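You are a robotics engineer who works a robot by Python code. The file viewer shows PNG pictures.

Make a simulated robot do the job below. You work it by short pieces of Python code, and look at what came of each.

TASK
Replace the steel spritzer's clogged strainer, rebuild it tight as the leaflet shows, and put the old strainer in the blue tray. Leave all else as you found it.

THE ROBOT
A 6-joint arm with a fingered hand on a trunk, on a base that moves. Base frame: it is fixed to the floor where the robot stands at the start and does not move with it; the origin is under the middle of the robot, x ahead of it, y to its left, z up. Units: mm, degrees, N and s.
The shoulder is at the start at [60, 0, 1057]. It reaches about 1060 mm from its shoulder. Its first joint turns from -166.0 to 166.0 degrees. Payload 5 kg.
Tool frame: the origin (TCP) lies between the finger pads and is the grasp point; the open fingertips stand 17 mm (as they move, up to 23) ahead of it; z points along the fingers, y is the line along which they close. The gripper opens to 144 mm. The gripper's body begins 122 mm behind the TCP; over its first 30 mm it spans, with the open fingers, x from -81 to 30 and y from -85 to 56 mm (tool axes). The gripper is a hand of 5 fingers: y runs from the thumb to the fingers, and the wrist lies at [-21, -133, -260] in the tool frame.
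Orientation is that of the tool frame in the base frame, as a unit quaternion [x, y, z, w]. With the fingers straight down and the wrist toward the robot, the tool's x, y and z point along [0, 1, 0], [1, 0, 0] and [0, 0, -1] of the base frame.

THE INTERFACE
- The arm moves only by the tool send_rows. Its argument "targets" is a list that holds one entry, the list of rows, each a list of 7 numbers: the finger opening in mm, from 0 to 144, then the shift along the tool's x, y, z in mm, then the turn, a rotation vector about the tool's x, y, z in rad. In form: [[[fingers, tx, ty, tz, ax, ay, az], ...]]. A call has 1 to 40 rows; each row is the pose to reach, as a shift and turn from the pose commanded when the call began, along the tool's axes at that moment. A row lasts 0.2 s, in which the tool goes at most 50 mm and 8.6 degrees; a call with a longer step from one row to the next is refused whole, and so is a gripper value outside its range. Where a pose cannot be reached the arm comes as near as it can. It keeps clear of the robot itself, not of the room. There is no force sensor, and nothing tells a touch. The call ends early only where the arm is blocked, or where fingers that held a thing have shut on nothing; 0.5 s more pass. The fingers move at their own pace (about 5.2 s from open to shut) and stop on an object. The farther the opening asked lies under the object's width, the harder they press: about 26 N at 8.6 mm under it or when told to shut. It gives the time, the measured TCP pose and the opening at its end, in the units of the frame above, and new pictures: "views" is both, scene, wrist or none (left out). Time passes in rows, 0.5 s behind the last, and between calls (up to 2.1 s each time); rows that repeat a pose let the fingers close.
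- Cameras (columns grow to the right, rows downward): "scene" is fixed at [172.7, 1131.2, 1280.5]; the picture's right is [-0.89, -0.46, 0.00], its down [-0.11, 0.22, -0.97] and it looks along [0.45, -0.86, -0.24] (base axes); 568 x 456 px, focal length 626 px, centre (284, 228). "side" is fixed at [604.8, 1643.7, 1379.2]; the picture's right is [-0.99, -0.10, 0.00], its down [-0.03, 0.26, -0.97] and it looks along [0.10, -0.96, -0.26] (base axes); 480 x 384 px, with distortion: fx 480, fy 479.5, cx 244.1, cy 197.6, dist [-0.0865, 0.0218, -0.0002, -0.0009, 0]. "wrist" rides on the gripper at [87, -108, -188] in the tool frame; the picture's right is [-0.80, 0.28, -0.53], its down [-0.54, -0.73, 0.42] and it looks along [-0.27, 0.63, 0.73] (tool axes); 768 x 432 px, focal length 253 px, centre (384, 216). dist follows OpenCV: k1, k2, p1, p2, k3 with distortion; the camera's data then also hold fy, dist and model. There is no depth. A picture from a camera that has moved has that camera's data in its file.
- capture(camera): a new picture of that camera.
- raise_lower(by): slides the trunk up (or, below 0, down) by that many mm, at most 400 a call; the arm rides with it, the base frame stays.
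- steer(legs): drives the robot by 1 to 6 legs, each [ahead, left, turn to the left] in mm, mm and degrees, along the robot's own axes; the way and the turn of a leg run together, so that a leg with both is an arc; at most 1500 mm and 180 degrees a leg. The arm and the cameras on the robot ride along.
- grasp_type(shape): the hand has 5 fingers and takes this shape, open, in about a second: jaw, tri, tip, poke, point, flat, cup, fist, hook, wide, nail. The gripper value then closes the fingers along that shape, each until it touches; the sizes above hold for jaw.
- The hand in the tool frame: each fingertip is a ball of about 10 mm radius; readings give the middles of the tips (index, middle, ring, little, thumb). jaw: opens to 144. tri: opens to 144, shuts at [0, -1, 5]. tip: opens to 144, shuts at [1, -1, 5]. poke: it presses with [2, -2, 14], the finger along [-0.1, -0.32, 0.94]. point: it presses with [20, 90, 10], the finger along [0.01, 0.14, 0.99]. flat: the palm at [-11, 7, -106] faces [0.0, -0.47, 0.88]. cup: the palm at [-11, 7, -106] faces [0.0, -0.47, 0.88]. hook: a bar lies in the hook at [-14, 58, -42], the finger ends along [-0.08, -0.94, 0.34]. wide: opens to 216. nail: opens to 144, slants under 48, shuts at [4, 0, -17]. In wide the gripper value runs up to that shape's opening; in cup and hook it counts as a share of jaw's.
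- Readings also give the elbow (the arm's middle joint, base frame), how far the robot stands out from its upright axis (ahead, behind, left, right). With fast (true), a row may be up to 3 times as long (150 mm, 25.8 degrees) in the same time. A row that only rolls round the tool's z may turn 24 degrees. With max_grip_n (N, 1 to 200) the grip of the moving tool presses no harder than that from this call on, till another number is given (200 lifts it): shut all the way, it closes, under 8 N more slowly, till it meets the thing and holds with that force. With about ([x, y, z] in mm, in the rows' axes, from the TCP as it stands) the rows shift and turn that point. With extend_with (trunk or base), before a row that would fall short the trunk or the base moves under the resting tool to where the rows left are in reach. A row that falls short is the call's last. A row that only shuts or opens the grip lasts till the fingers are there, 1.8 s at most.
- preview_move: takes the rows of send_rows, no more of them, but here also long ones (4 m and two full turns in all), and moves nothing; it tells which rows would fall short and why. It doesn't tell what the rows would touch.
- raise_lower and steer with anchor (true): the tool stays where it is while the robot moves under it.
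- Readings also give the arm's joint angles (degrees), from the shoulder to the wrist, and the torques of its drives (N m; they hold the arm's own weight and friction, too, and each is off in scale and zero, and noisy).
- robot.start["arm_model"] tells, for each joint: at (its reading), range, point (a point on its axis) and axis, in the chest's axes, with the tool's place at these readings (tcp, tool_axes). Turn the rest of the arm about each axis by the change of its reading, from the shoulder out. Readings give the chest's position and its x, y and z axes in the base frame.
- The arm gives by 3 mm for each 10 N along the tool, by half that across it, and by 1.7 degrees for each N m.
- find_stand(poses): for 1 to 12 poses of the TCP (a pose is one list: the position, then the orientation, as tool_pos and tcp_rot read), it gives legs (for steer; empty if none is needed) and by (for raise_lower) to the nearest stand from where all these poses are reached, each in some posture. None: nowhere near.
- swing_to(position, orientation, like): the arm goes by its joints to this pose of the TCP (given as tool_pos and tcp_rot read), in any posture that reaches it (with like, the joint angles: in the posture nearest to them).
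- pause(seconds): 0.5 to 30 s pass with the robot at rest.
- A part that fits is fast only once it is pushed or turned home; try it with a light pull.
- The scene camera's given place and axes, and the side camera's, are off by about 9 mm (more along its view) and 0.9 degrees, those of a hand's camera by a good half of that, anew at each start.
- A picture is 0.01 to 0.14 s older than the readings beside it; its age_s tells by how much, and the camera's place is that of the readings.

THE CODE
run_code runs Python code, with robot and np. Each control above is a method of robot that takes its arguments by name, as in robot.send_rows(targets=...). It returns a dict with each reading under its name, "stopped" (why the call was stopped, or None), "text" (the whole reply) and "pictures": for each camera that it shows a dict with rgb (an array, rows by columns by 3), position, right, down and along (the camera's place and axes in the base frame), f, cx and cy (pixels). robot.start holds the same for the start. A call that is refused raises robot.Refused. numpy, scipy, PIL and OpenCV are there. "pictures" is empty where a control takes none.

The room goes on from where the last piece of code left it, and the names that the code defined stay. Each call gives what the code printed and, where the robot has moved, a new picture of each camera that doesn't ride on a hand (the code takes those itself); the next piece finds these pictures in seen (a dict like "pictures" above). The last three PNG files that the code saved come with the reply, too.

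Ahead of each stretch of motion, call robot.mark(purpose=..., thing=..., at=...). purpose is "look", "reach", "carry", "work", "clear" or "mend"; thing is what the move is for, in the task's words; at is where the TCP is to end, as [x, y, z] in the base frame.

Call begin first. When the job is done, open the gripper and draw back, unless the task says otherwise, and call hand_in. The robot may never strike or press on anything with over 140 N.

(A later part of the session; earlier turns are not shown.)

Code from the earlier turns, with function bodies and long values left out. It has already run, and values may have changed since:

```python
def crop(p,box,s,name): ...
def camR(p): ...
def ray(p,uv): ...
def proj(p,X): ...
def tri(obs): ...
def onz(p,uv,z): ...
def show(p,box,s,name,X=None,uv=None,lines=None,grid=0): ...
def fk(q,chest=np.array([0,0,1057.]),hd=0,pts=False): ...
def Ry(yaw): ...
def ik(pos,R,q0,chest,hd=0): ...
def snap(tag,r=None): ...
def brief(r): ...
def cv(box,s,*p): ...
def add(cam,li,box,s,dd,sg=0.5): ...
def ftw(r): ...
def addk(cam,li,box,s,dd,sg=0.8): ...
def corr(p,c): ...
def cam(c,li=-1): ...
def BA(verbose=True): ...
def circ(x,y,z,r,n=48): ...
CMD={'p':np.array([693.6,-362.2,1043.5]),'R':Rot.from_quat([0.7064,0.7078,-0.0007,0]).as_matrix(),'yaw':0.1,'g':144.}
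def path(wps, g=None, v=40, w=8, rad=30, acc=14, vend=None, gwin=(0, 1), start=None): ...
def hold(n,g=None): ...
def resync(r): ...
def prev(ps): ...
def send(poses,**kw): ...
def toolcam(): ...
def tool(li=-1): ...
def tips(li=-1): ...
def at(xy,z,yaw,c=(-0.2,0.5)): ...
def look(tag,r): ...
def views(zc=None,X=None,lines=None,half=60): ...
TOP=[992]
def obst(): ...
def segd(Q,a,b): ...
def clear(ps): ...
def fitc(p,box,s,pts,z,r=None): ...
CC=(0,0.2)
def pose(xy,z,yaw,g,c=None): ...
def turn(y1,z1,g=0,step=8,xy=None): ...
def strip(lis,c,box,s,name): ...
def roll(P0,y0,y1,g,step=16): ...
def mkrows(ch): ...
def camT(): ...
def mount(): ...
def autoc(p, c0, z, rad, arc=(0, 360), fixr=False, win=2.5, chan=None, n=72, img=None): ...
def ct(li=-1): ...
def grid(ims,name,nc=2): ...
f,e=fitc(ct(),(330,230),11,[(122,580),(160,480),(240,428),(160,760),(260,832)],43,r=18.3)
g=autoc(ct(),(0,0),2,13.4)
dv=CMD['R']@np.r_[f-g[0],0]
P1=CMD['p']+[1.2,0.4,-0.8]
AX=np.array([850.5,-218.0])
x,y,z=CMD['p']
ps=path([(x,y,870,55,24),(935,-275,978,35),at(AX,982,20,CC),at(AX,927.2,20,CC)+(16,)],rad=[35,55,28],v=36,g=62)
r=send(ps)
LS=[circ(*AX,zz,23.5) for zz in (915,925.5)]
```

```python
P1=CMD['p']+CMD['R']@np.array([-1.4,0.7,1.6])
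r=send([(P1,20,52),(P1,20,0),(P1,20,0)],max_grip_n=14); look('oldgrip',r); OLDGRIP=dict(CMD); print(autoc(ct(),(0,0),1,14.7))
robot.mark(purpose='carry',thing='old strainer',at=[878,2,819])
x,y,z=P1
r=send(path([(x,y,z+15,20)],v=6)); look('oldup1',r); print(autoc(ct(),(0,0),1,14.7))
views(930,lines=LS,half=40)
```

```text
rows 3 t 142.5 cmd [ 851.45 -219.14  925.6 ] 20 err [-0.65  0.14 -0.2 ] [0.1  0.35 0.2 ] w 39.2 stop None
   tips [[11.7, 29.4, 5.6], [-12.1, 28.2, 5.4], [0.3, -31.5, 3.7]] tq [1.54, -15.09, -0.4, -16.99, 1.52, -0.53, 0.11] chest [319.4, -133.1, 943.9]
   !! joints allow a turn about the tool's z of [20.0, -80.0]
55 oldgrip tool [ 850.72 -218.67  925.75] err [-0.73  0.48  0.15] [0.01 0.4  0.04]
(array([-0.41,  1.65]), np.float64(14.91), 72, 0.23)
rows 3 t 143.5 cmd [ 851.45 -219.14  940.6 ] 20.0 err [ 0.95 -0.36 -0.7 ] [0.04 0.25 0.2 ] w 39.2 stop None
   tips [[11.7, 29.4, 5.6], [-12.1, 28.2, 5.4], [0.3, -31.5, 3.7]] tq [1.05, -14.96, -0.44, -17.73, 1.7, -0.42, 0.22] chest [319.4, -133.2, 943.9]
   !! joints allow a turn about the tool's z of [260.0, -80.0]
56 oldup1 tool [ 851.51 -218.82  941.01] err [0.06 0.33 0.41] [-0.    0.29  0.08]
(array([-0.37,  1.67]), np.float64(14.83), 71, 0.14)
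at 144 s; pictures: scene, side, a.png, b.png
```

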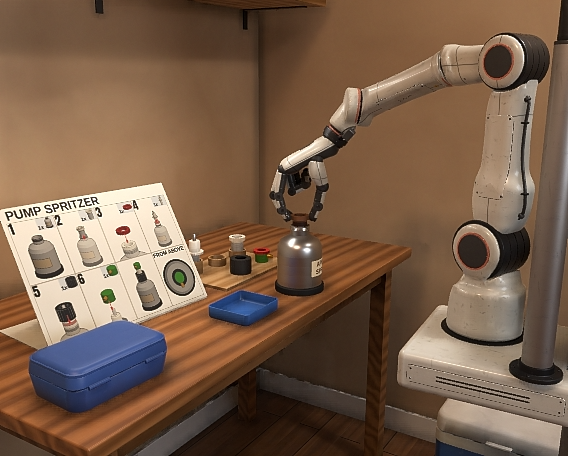

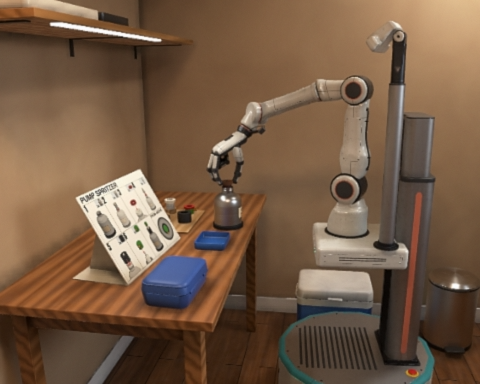

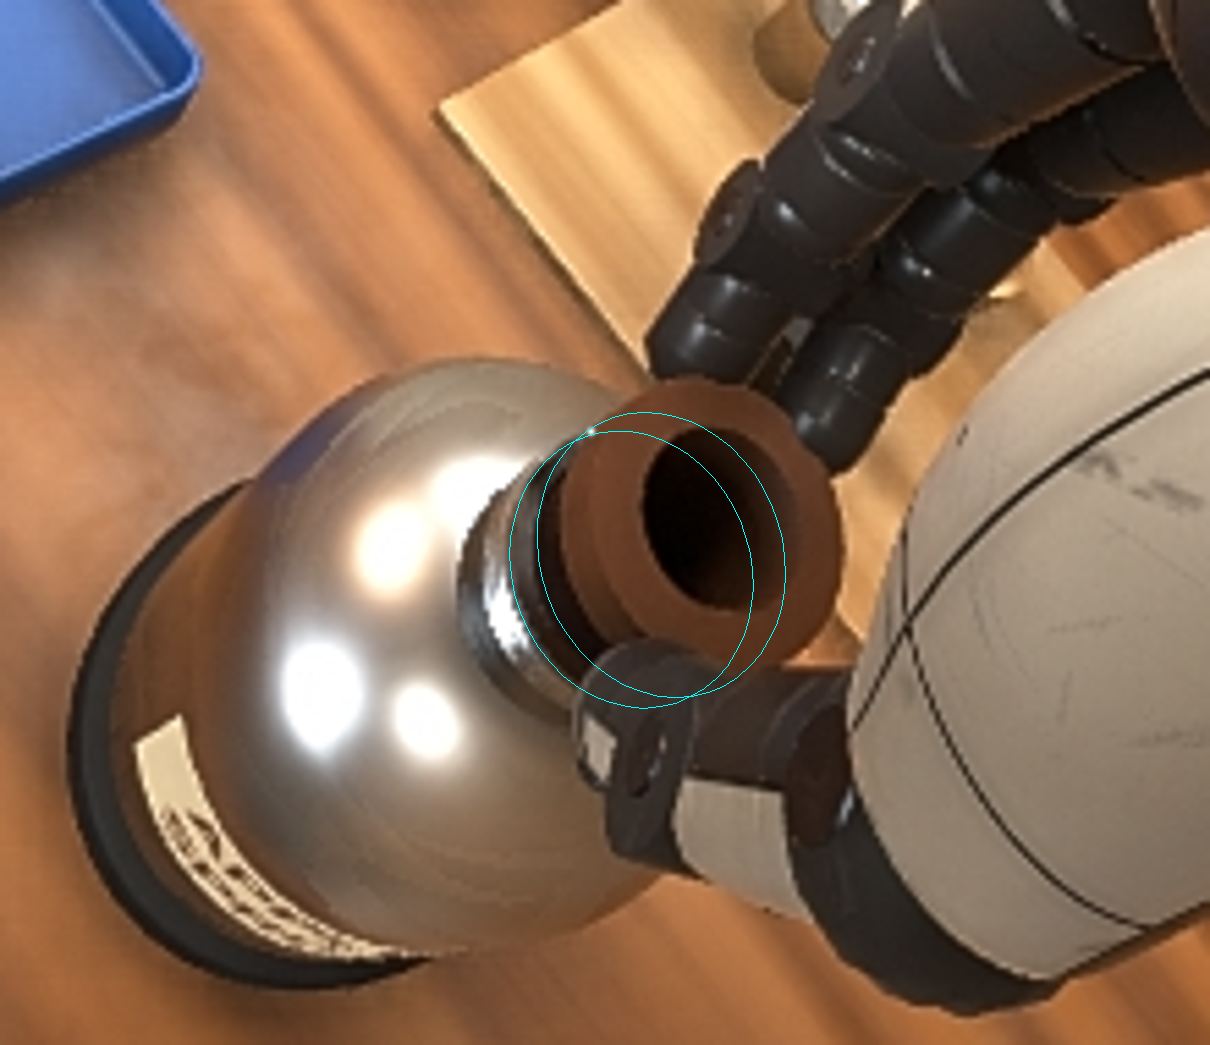

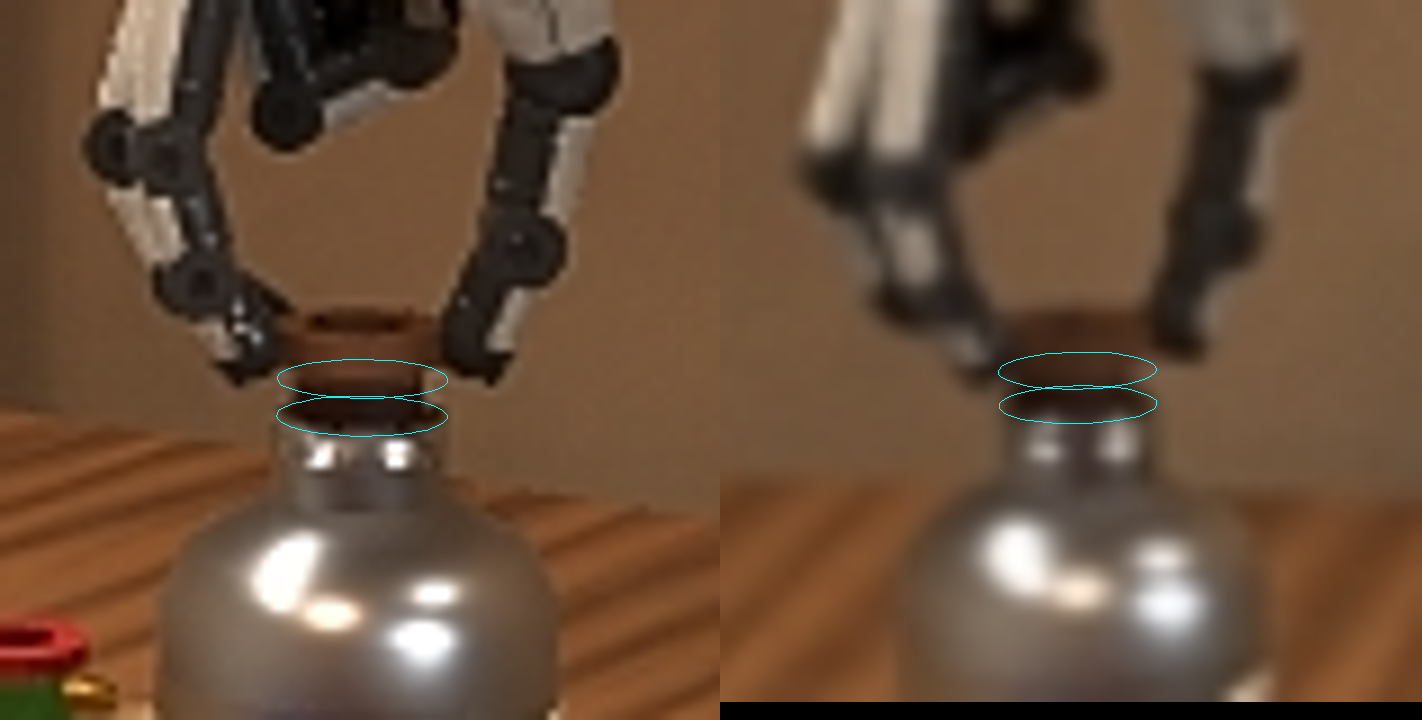

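```python
r=send(path([(x,y,985,20)],v=12)); look('oldup2',r); print(autoc(ct(),(0,0),1,14.7))
views(940,lines=[circ(*AX,915,18.5),circ(*AX,924,17.5)],half=40)
w=cam('wrist'); 
for li in (37,):
    print([onz(cam('wrist',li),cv((250,180),5.5,*q),779) for q in [(190,245),(497,297),(500,5),(215,-20)]])
```

```text
rows 5 t 144.9 cmd [ 851.45 -219.14  985.  ] 20.0 err [0.85 0.44 0.2 ] [0.04 0.25 0.2 ] w 39.2 stop None
   tips [[11.7, 29.4, 5.6], [-12.1, 28.2, 5.4], [0.3, -31.5, 3.7]] tq [0.44, -13.84, -0.44, -17.38, 1.64, -0.34, 0.2] chest [319.4, -133.2, 943.9]
   !! joints allow a turn about the tool's z of [180.0, -80.0]
57 oldup2 tool [ 852.37 -219.03  985.27] err [0.92 0.12 0.27] [-0.02  0.36  0.19]
(array([-0.51,  1.7 ]), np.float64(14.98), 72, 0.13)
[array([820.55, -59.63, 779.  ]), array([928.26, -65.84, 779.  ]), array([936.27,  64.69, 779.  ]), array([824.28,  46.6 , 779.  ])]
at 145 s; pictures: scene, side, a.png, b.png
```

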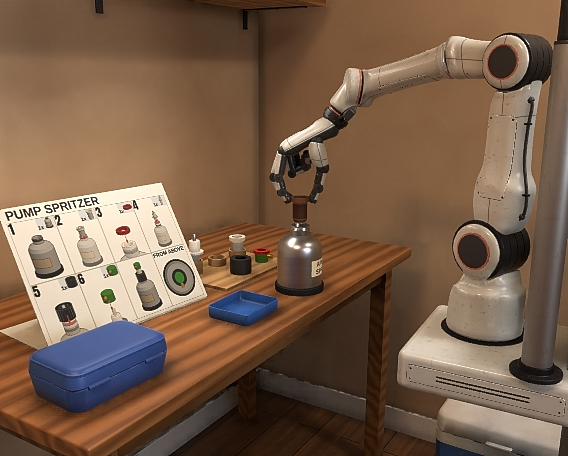

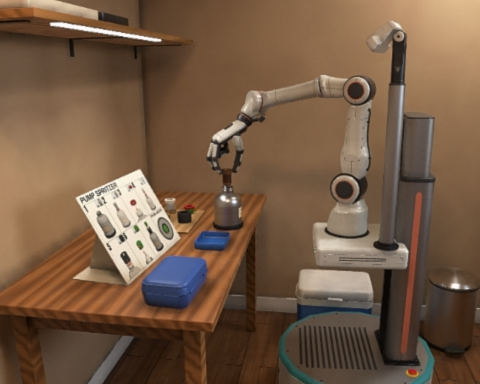

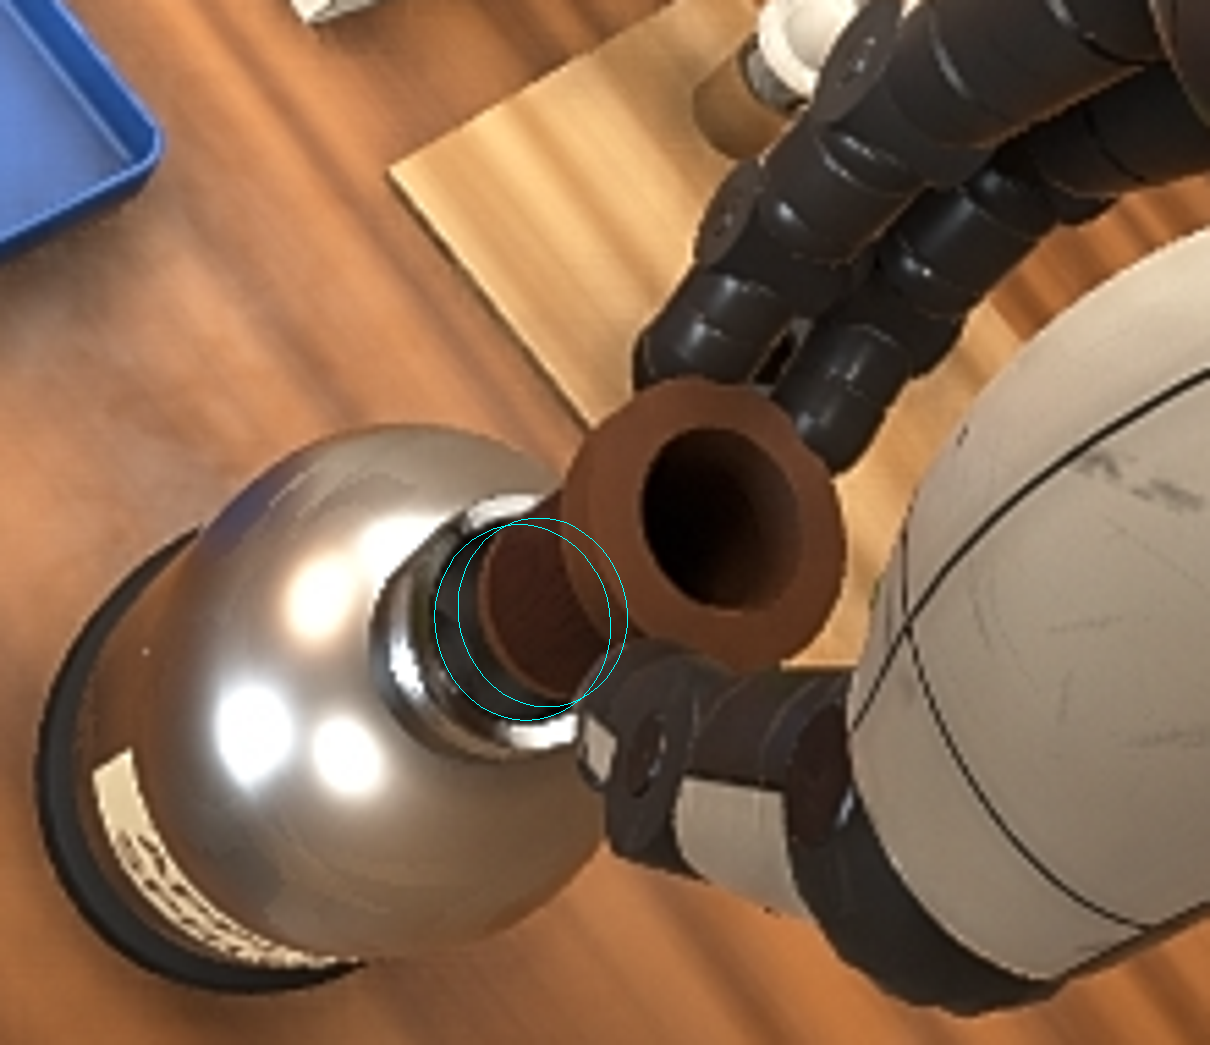

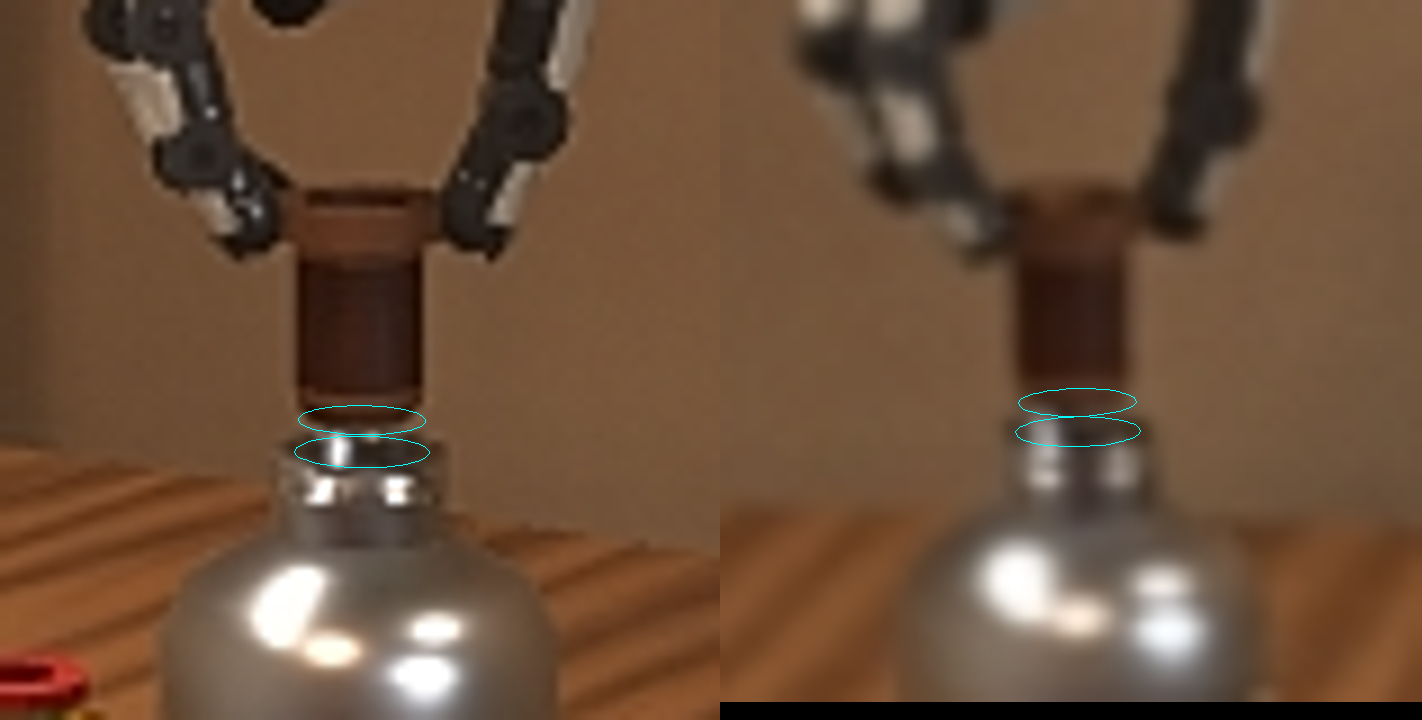

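```python
TR=np.array([878.,1.]); TOP[0]=920
ps=path([(862,-120,990,20),at(TR,890,20),at(TR,826,20)+(18,),at(TR,818,20)+(4,)],rad=[50,35,3],v=32)
clear(ps)
r=send(ps); look('olddown',r)
views(790,lines=[circ(*TR,757,14)],half=36)
```

```text
n 15 min q6 19 {}
rows 15 t 148.3 cmd [877.46   1.02 818.  ] 20.0 err [ 0.54 -0.92 -2.1 ] [ 0.07  0.09 -0.05] w 38.1 stop None
   tips [[11.7, 29.4, 5.6], [-12.1, 28.2, 5.4], [0.3, -31.5, 3.7]] tq [1.06, -17.32, -0.48, -15.32, 0.38, -1.56, 0.23] chest [319.6, -132.7, 943.9]
   !! joints allow a turn about the tool's z of [0.0, 0.0]
58 olddown tool [877.04   1.66 816.95] err [-0.42  0.65 -1.05] [0.07 0.04 0.06]
at 148 s; pictures: scene, side, a.png, b.png
```

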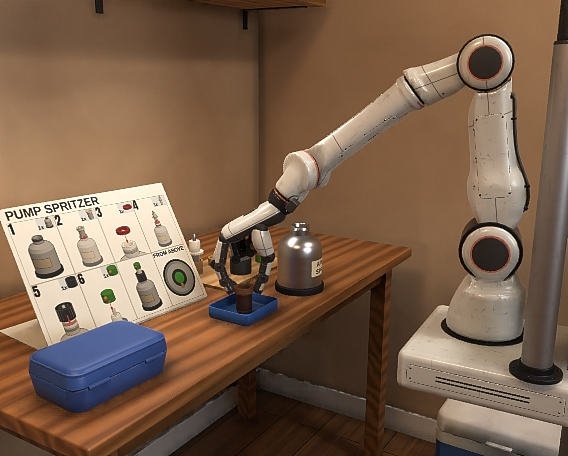

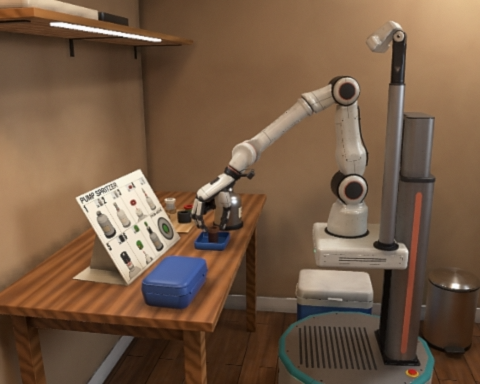

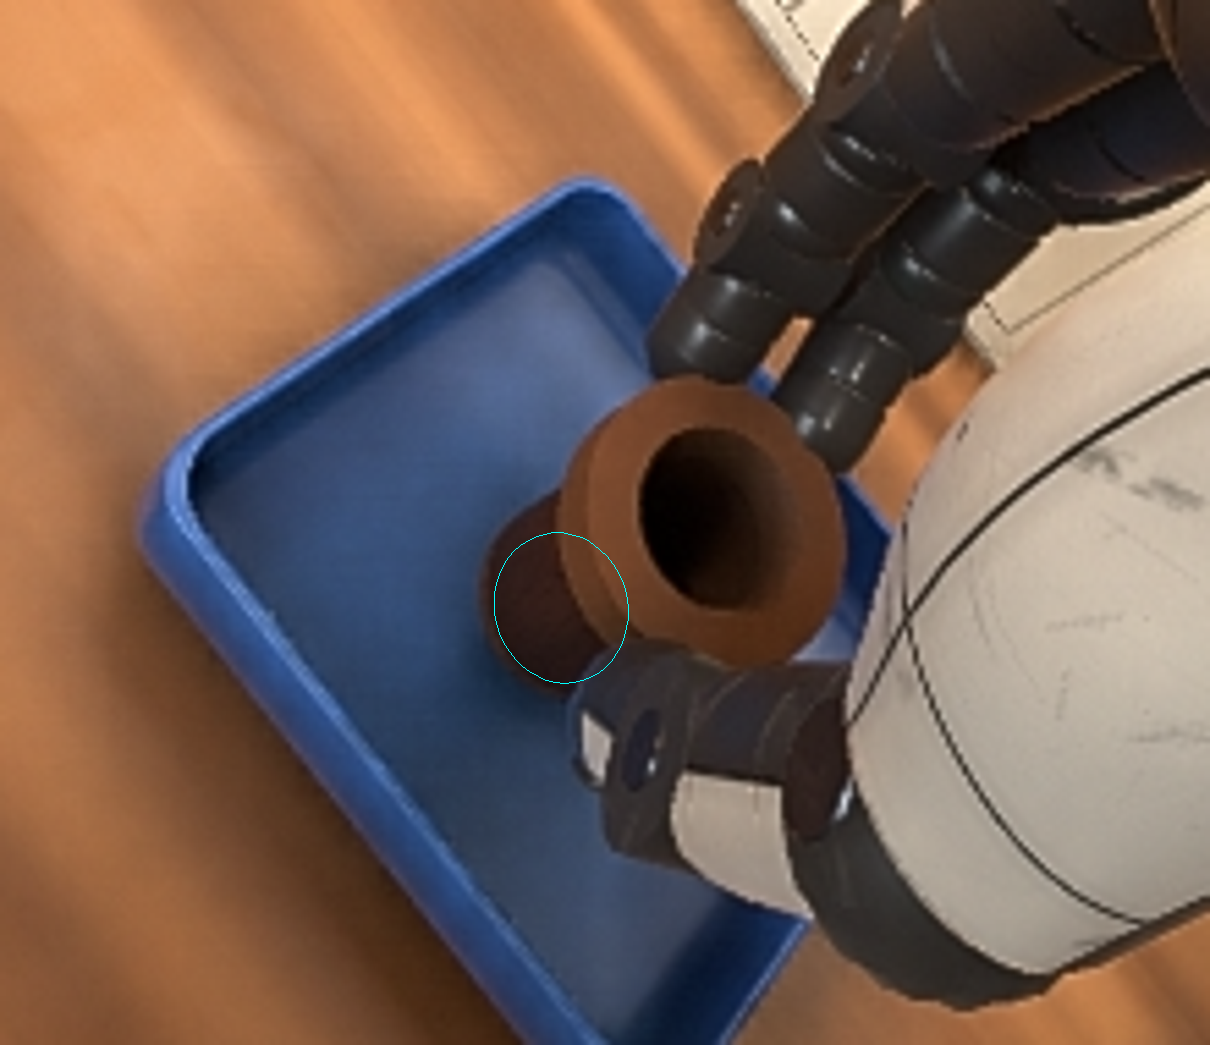

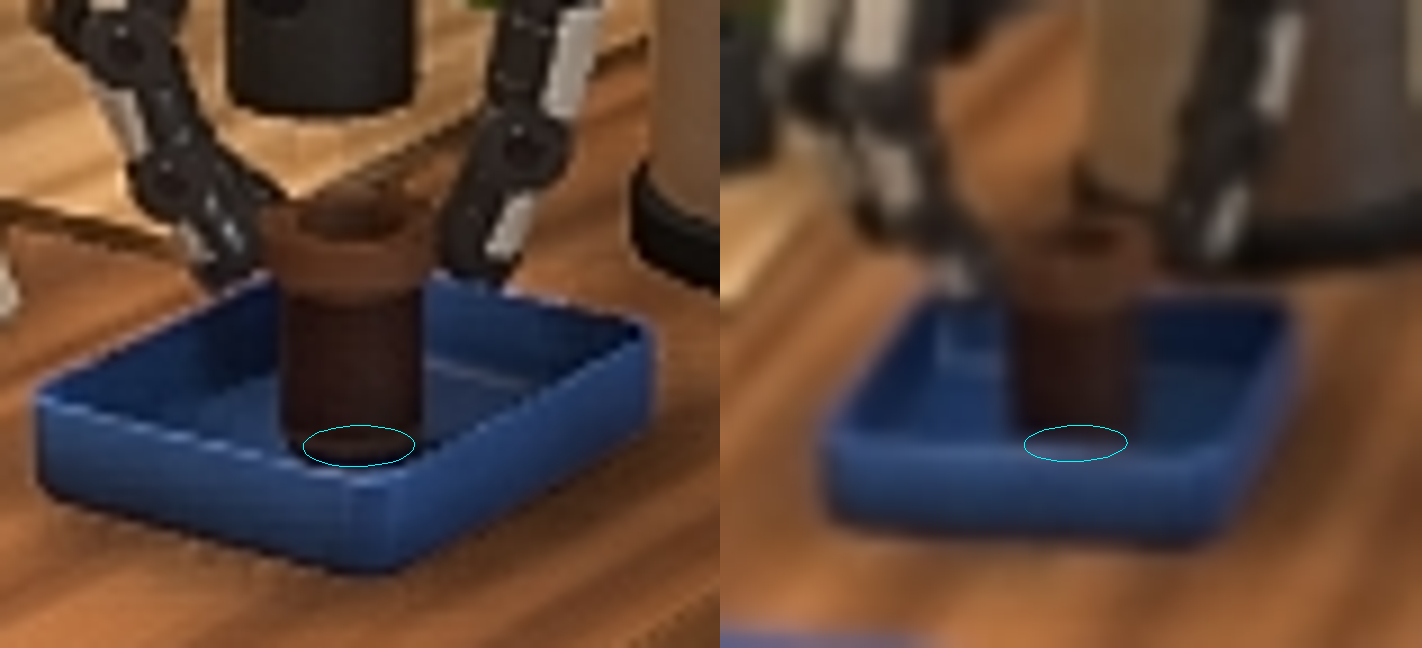

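```python
robot.mark(purpose='clear',thing='old strainer',at=list(CMD['p']))
r=send(hold(2,64)); look('oldrel',r); assert r['gripper_width']>55
print(autoc(ct(),(0,0),1,14.7))
NS=np.array([1124.6,-355.8])
x,y,z=CMD['p']
ps=path([(x,y,890,20,24),(965,-165,965,20),at(NS,895,20,(0,0.8)),at(NS,821.5,20,(0,0.8))+(16,)],rad=[35,70,35],v=36)
clear(ps)
robot.mark(purpose='reach',thing='new strainer',at=[1124,-356,821])
r=send(ps); look('newpre',r)
views(810,lines=[circ(*NS,821,23.5)],X=tips()[[0,1,4]],half=30); print(autoc(ct(),(0,0),1,14.7,win=4))
```

```text
rows 2 t 150.2 cmd [877.46   1.02 818.  ] 20.0 err [ 0.54 -0.92 -1.9 ] [ 0.07  0.09 -0.05] w 64.2 stop None
   tips [[12.8, 41.4, 4.5], [-12.6, 42.0, 4.9], [-0.3, -44.0, 4.3]] tq [0.95, -17.08, -0.14, -15.57, 0.45, -1.52, 0.2] chest [319.6, -132.7, 943.9]
   !! joints allow a turn about the tool's z of [0.0, 0.0]
59 oldrel tool [877.09   1.65 817.08] err [-0.37  0.63 -0.92] [0.05 0.03 0.08]
(array([0.89, 0.58]), np.float64(14.83), 72, 0.14)
n 22 min q6 21 {('thumb', 'bottle'): (57, 8)}
rows 22 t 155.7 cmd [1123.85 -356.07  821.5 ] 20.0 err [ 1.05 -0.23  0.6 ] [ 0.07  0.09 -0.05] w 64.3 stop None
   tips [[12.8, 41.4, 4.5], [-12.6, 42.0, 4.9], [-0.3, -44.0, 4.3]] tq [0.88, -34.99, -0.28, -17.1, 1.78, -0.35, 0.2] chest [321.6, -132.5, 944.7]
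   !! joints allow a turn about the tool's z of [120.0, -20.0]
60 newpre tool [1124.8  -354.83  822.39] err [0.95 1.25 0.89] [ 0.19  0.15 -0.02]
(array([-0.7 , -1.26]), np.float64(14.72), 72, 0.2)
at 156 s; pictures: scene, side, a.png, b.png
```

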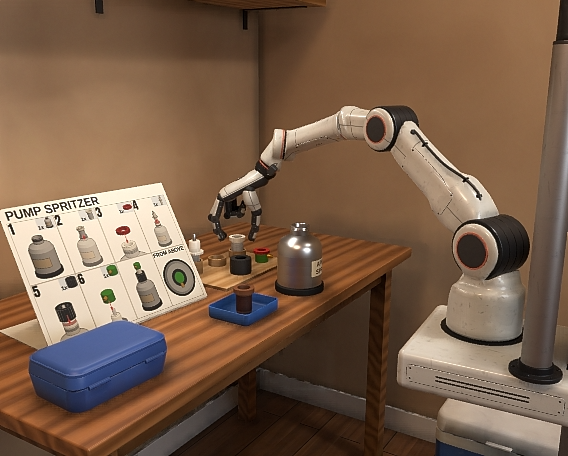

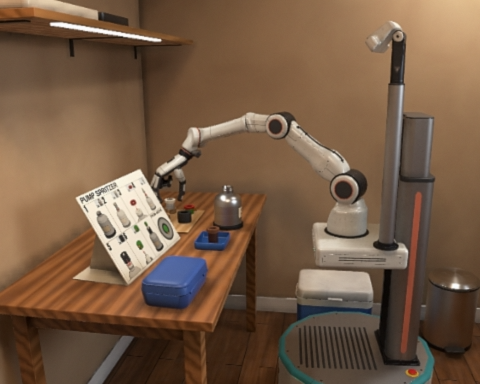

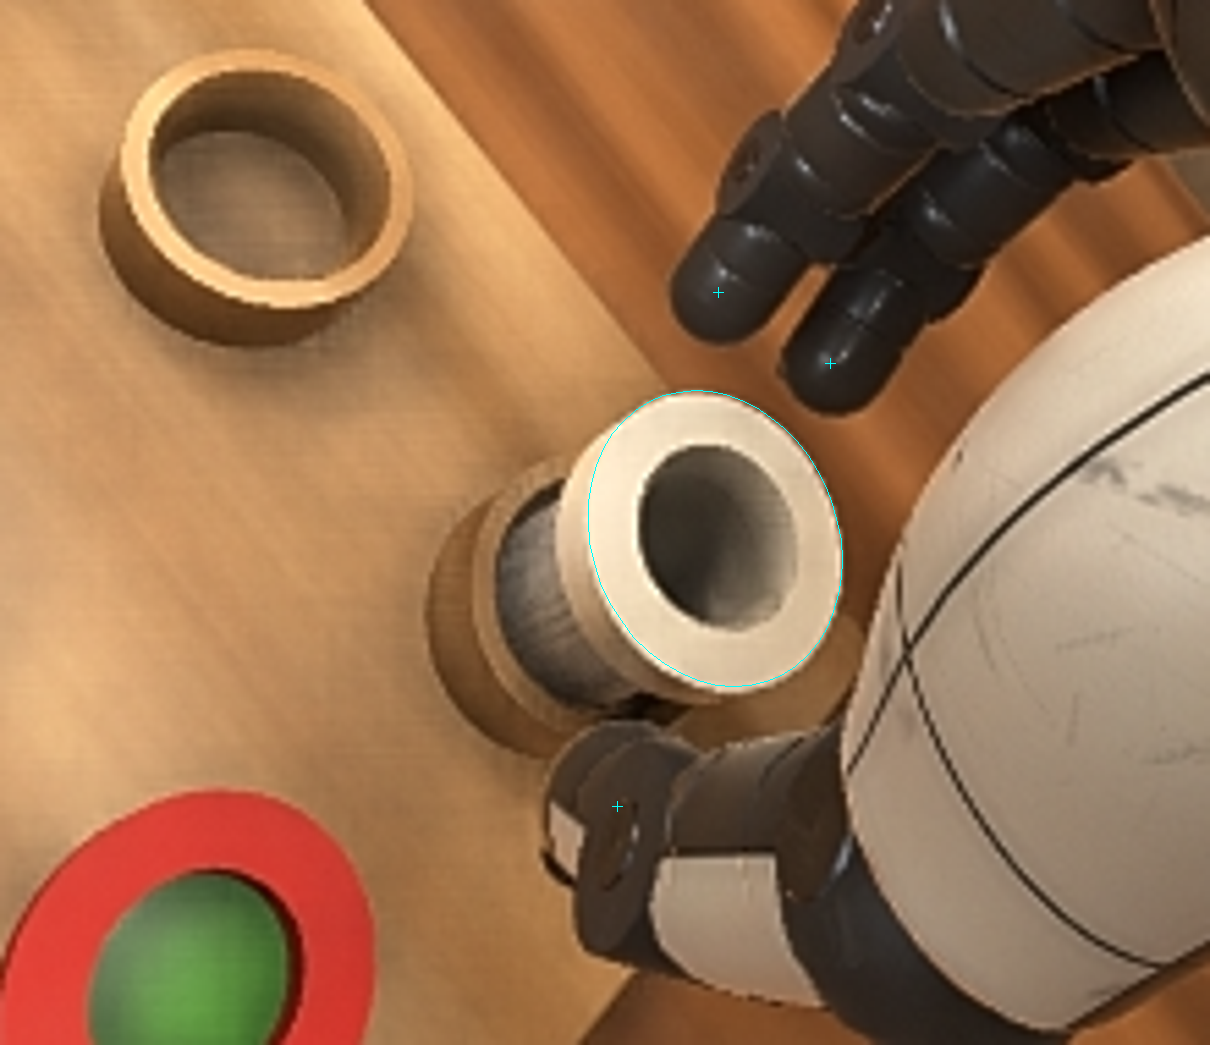

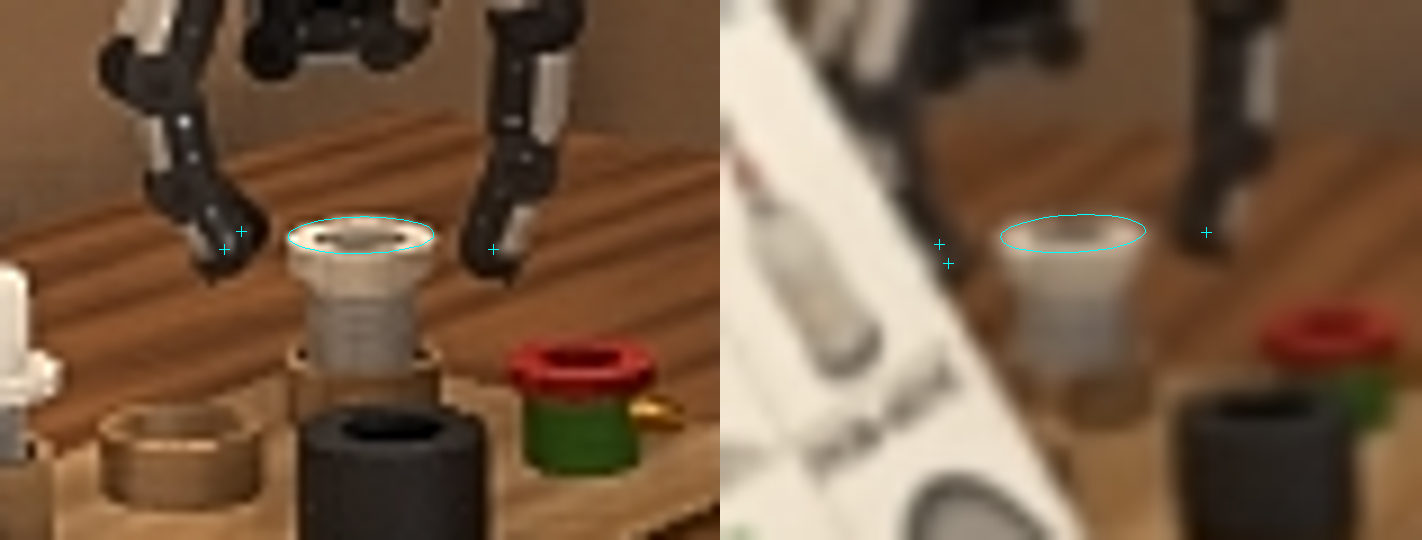

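```python
P1=CMD['p']+CMD['R']@np.array([-0.85,-1.3,0.9])
r=send([(P1,20,52),(P1,20,0),(P1,20,0)],max_grip_n=14); look('newgrip',r); print(autoc(ct(),(0,0),1,14.7))
robot.mark(purpose='carry',thing='new strainer',at=[851,-219,926])
x,y,z=P1; o=OLDGRIP['p']
ps=path([(x,y,875,20,14),(985,-285,1000,20),(o[0],o[1],1010,20),(o[0],o[1],985,20,12)],rad=[22,60,14],v=34)
clear(ps)
views(810,half=30)
```

```text
rows 3 t 157.8 cmd [1122.92 -357.32  820.6 ] 20 err [1.58 0.32 0.4 ] [ 0.07  0.09 -0.05] w 39.3 stop None
   tips [[13.3, 28.8, 5.0], [-11.4, 29.5, 5.4], [0.1, -30.3, 4.5]] tq [0.89, -35.36, -0.37, -17.16, 1.73, -0.29, 0.16] chest [321.6, -132.5, 944.7]
   !! joints allow a turn about the tool's z of [120.0, -20.0]
61 newgrip tool [1123.35 -356.69  821.91] err [0.43 0.62 1.31] [0.01 0.03 0.03]
(array([-0.86,  1.18]), np.float64(14.94), 72, 0.14)
n 17 min q6 60 {}
at 158 s; pictures: scene, side, a.png, b.png
```

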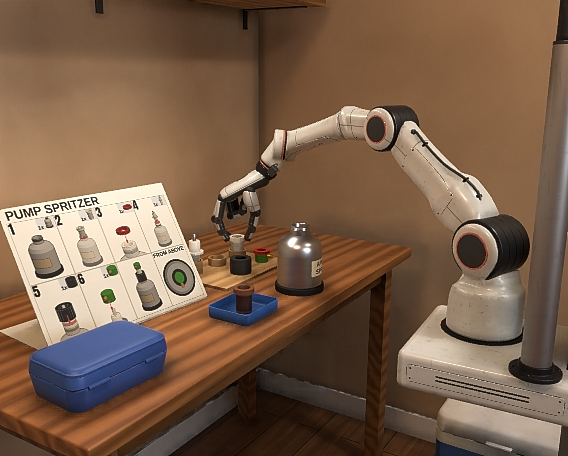

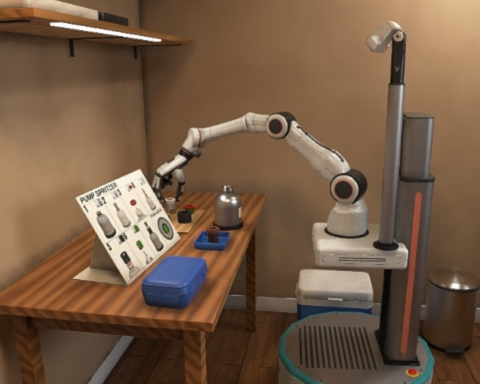

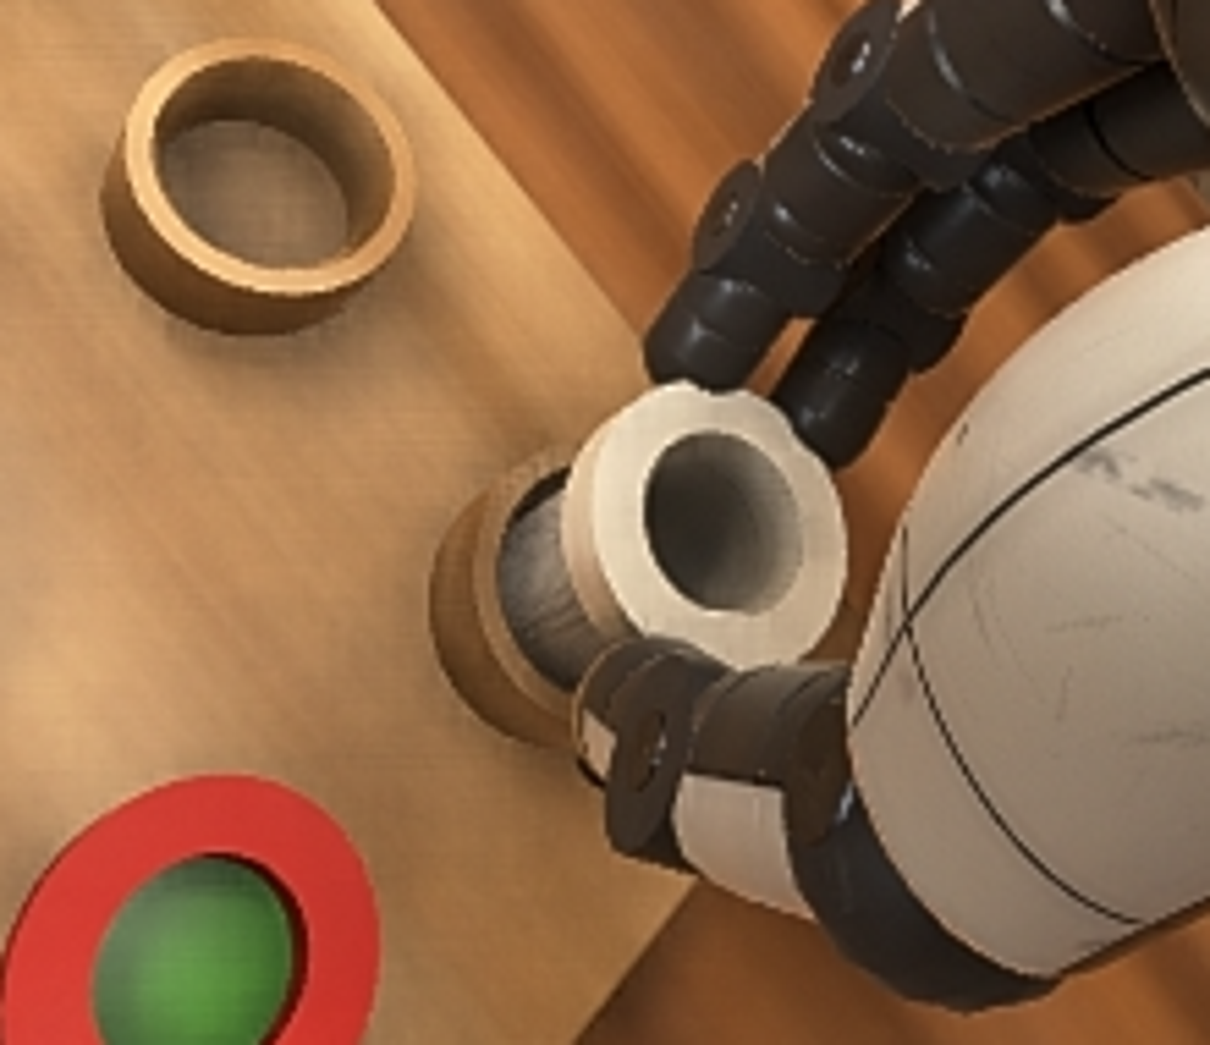

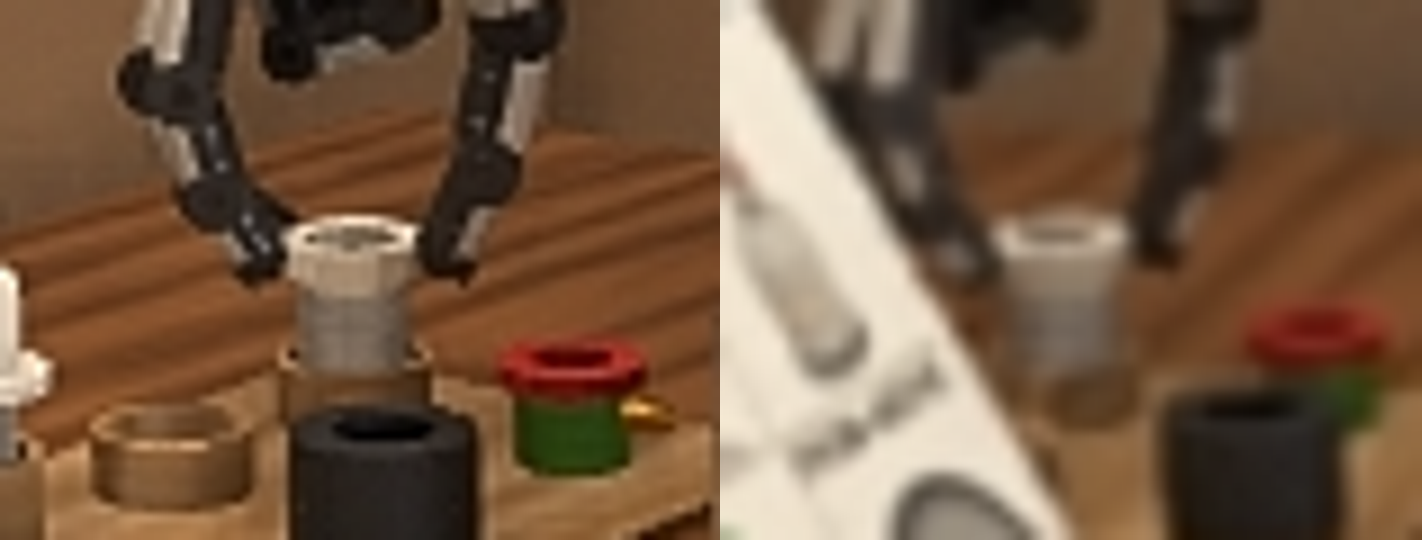

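```python
r=send(ps); look('newover',r); print(autoc(ct(),(0,0),1,14.7))
strip([57,62],'wrist',(310,240,410,330),8,'a.png'); strip([57,62],'scene',(280,188,320,238),18,'b.png')
```

```text
rows 17 t 162.2 cmd [ 851.45 -219.14  985.  ] 20.0 err [ 0.05 -1.46  1.7 ] [ 0.16  0.03 -0.05] w 38.9 stop None
   tips [[13.3, 28.8, 5.0], [-11.8, 29.6, 4.9], [0.0, -31.3, 3.6]] tq [0.57, -14.36, -0.44, -17.02, 1.76, -0.46, 0.2] chest [320.0, -131.8, 943.4]
   !! joints allow a turn about the tool's z of [180.0, -80.0]
62 newover tool [ 850.96 -220.14  985.19] err [-0.49 -0.99  0.19] [0.07 0.06 0.05]
(array([-0.74,  1.23]), np.float64(14.9), 72, 0.24)
at 162 s; pictures: scene, side, a.png, b.png
```

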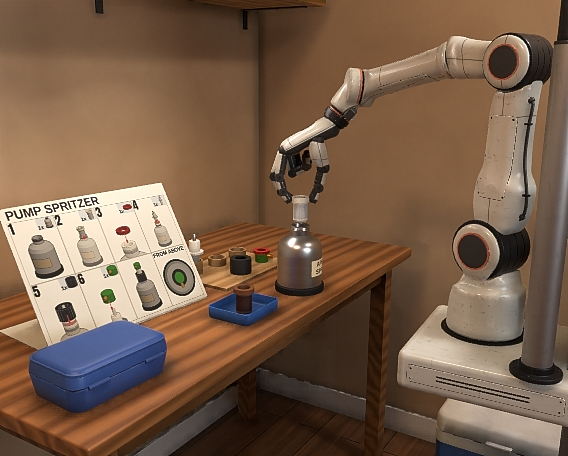

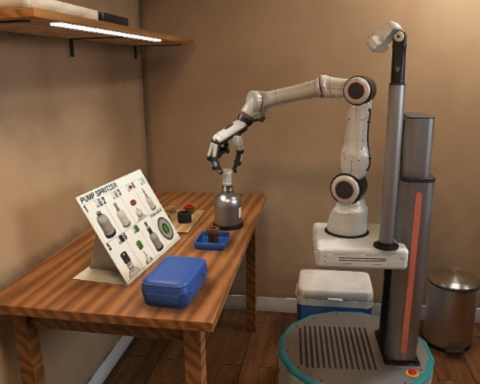

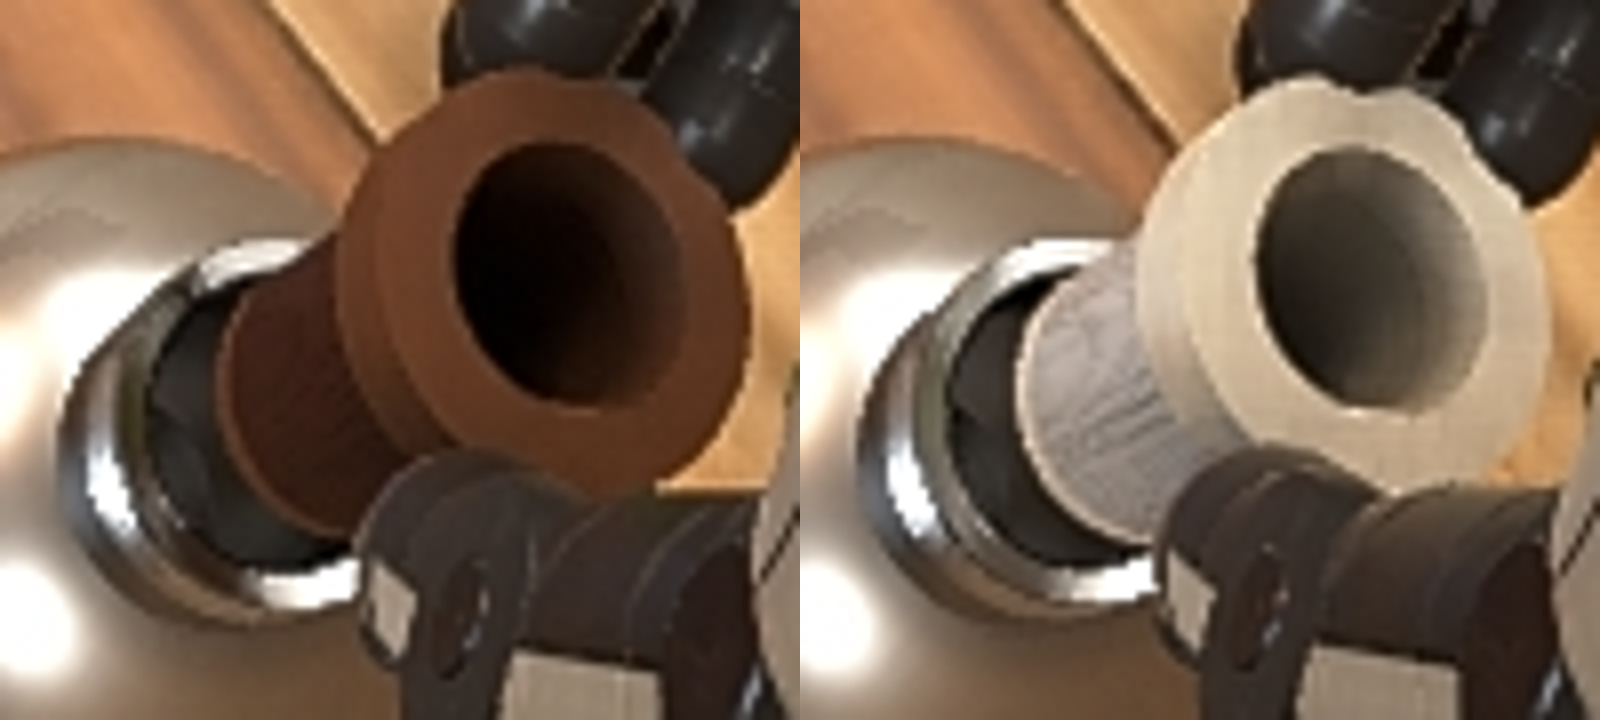

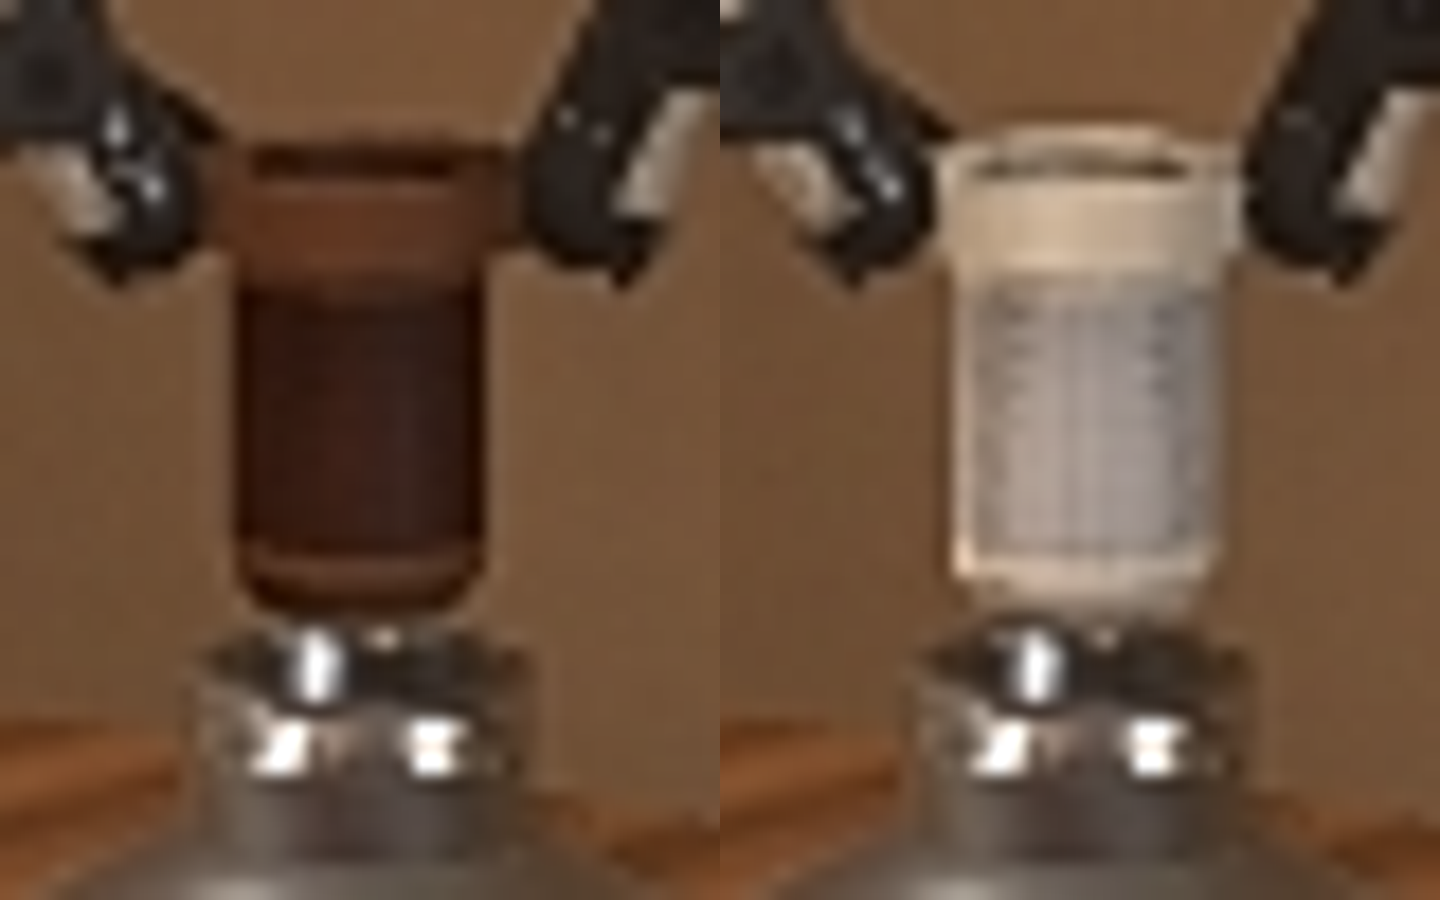

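```python
x,y,z=CMD['p']+[0.1,0.6,0]
r=send(path([(x,y,980,20),(x,y,962,20,6),(x,y,932,20,10),(x,y,923.8,20,4)],v=10,rad=2)); look('newin',r); print(autoc(ct(),(0,0),1,14.7))
strip([55,63],'wrist',(320,235,420,325),8,'a.png'); strip([55,63],'scene',(280,198,320,248),18,'b.png')
```

```text
rows 9 t 164.3 cmd [ 851.55 -218.54  923.8 ] 20.0 err [-1.15  0.94  1.2 ] [0.07 0.09 0.04] w 39.1 stop None
   tips [[13.3, 28.8, 5.0], [-11.8, 29.6, 4.9], [0.4, -31.3, 3.6]] tq [1.06, -11.92, -0.28, -14.4, 1.23, -0.87, 0.02] chest [319.5, -131.7, 943.6]
   !! joints allow a turn about the tool's z of [20.0, -80.0]
63 newin tool [ 849.82 -218.47  927.07] err [-1.73  0.07  3.27] [ 0.08 -0.11 -0.06]
(array([-0.7 ,  0.83]), np.float64(14.91), 71, 0.21)
at 164 s; pictures: scene, side, a.png, b.png
```

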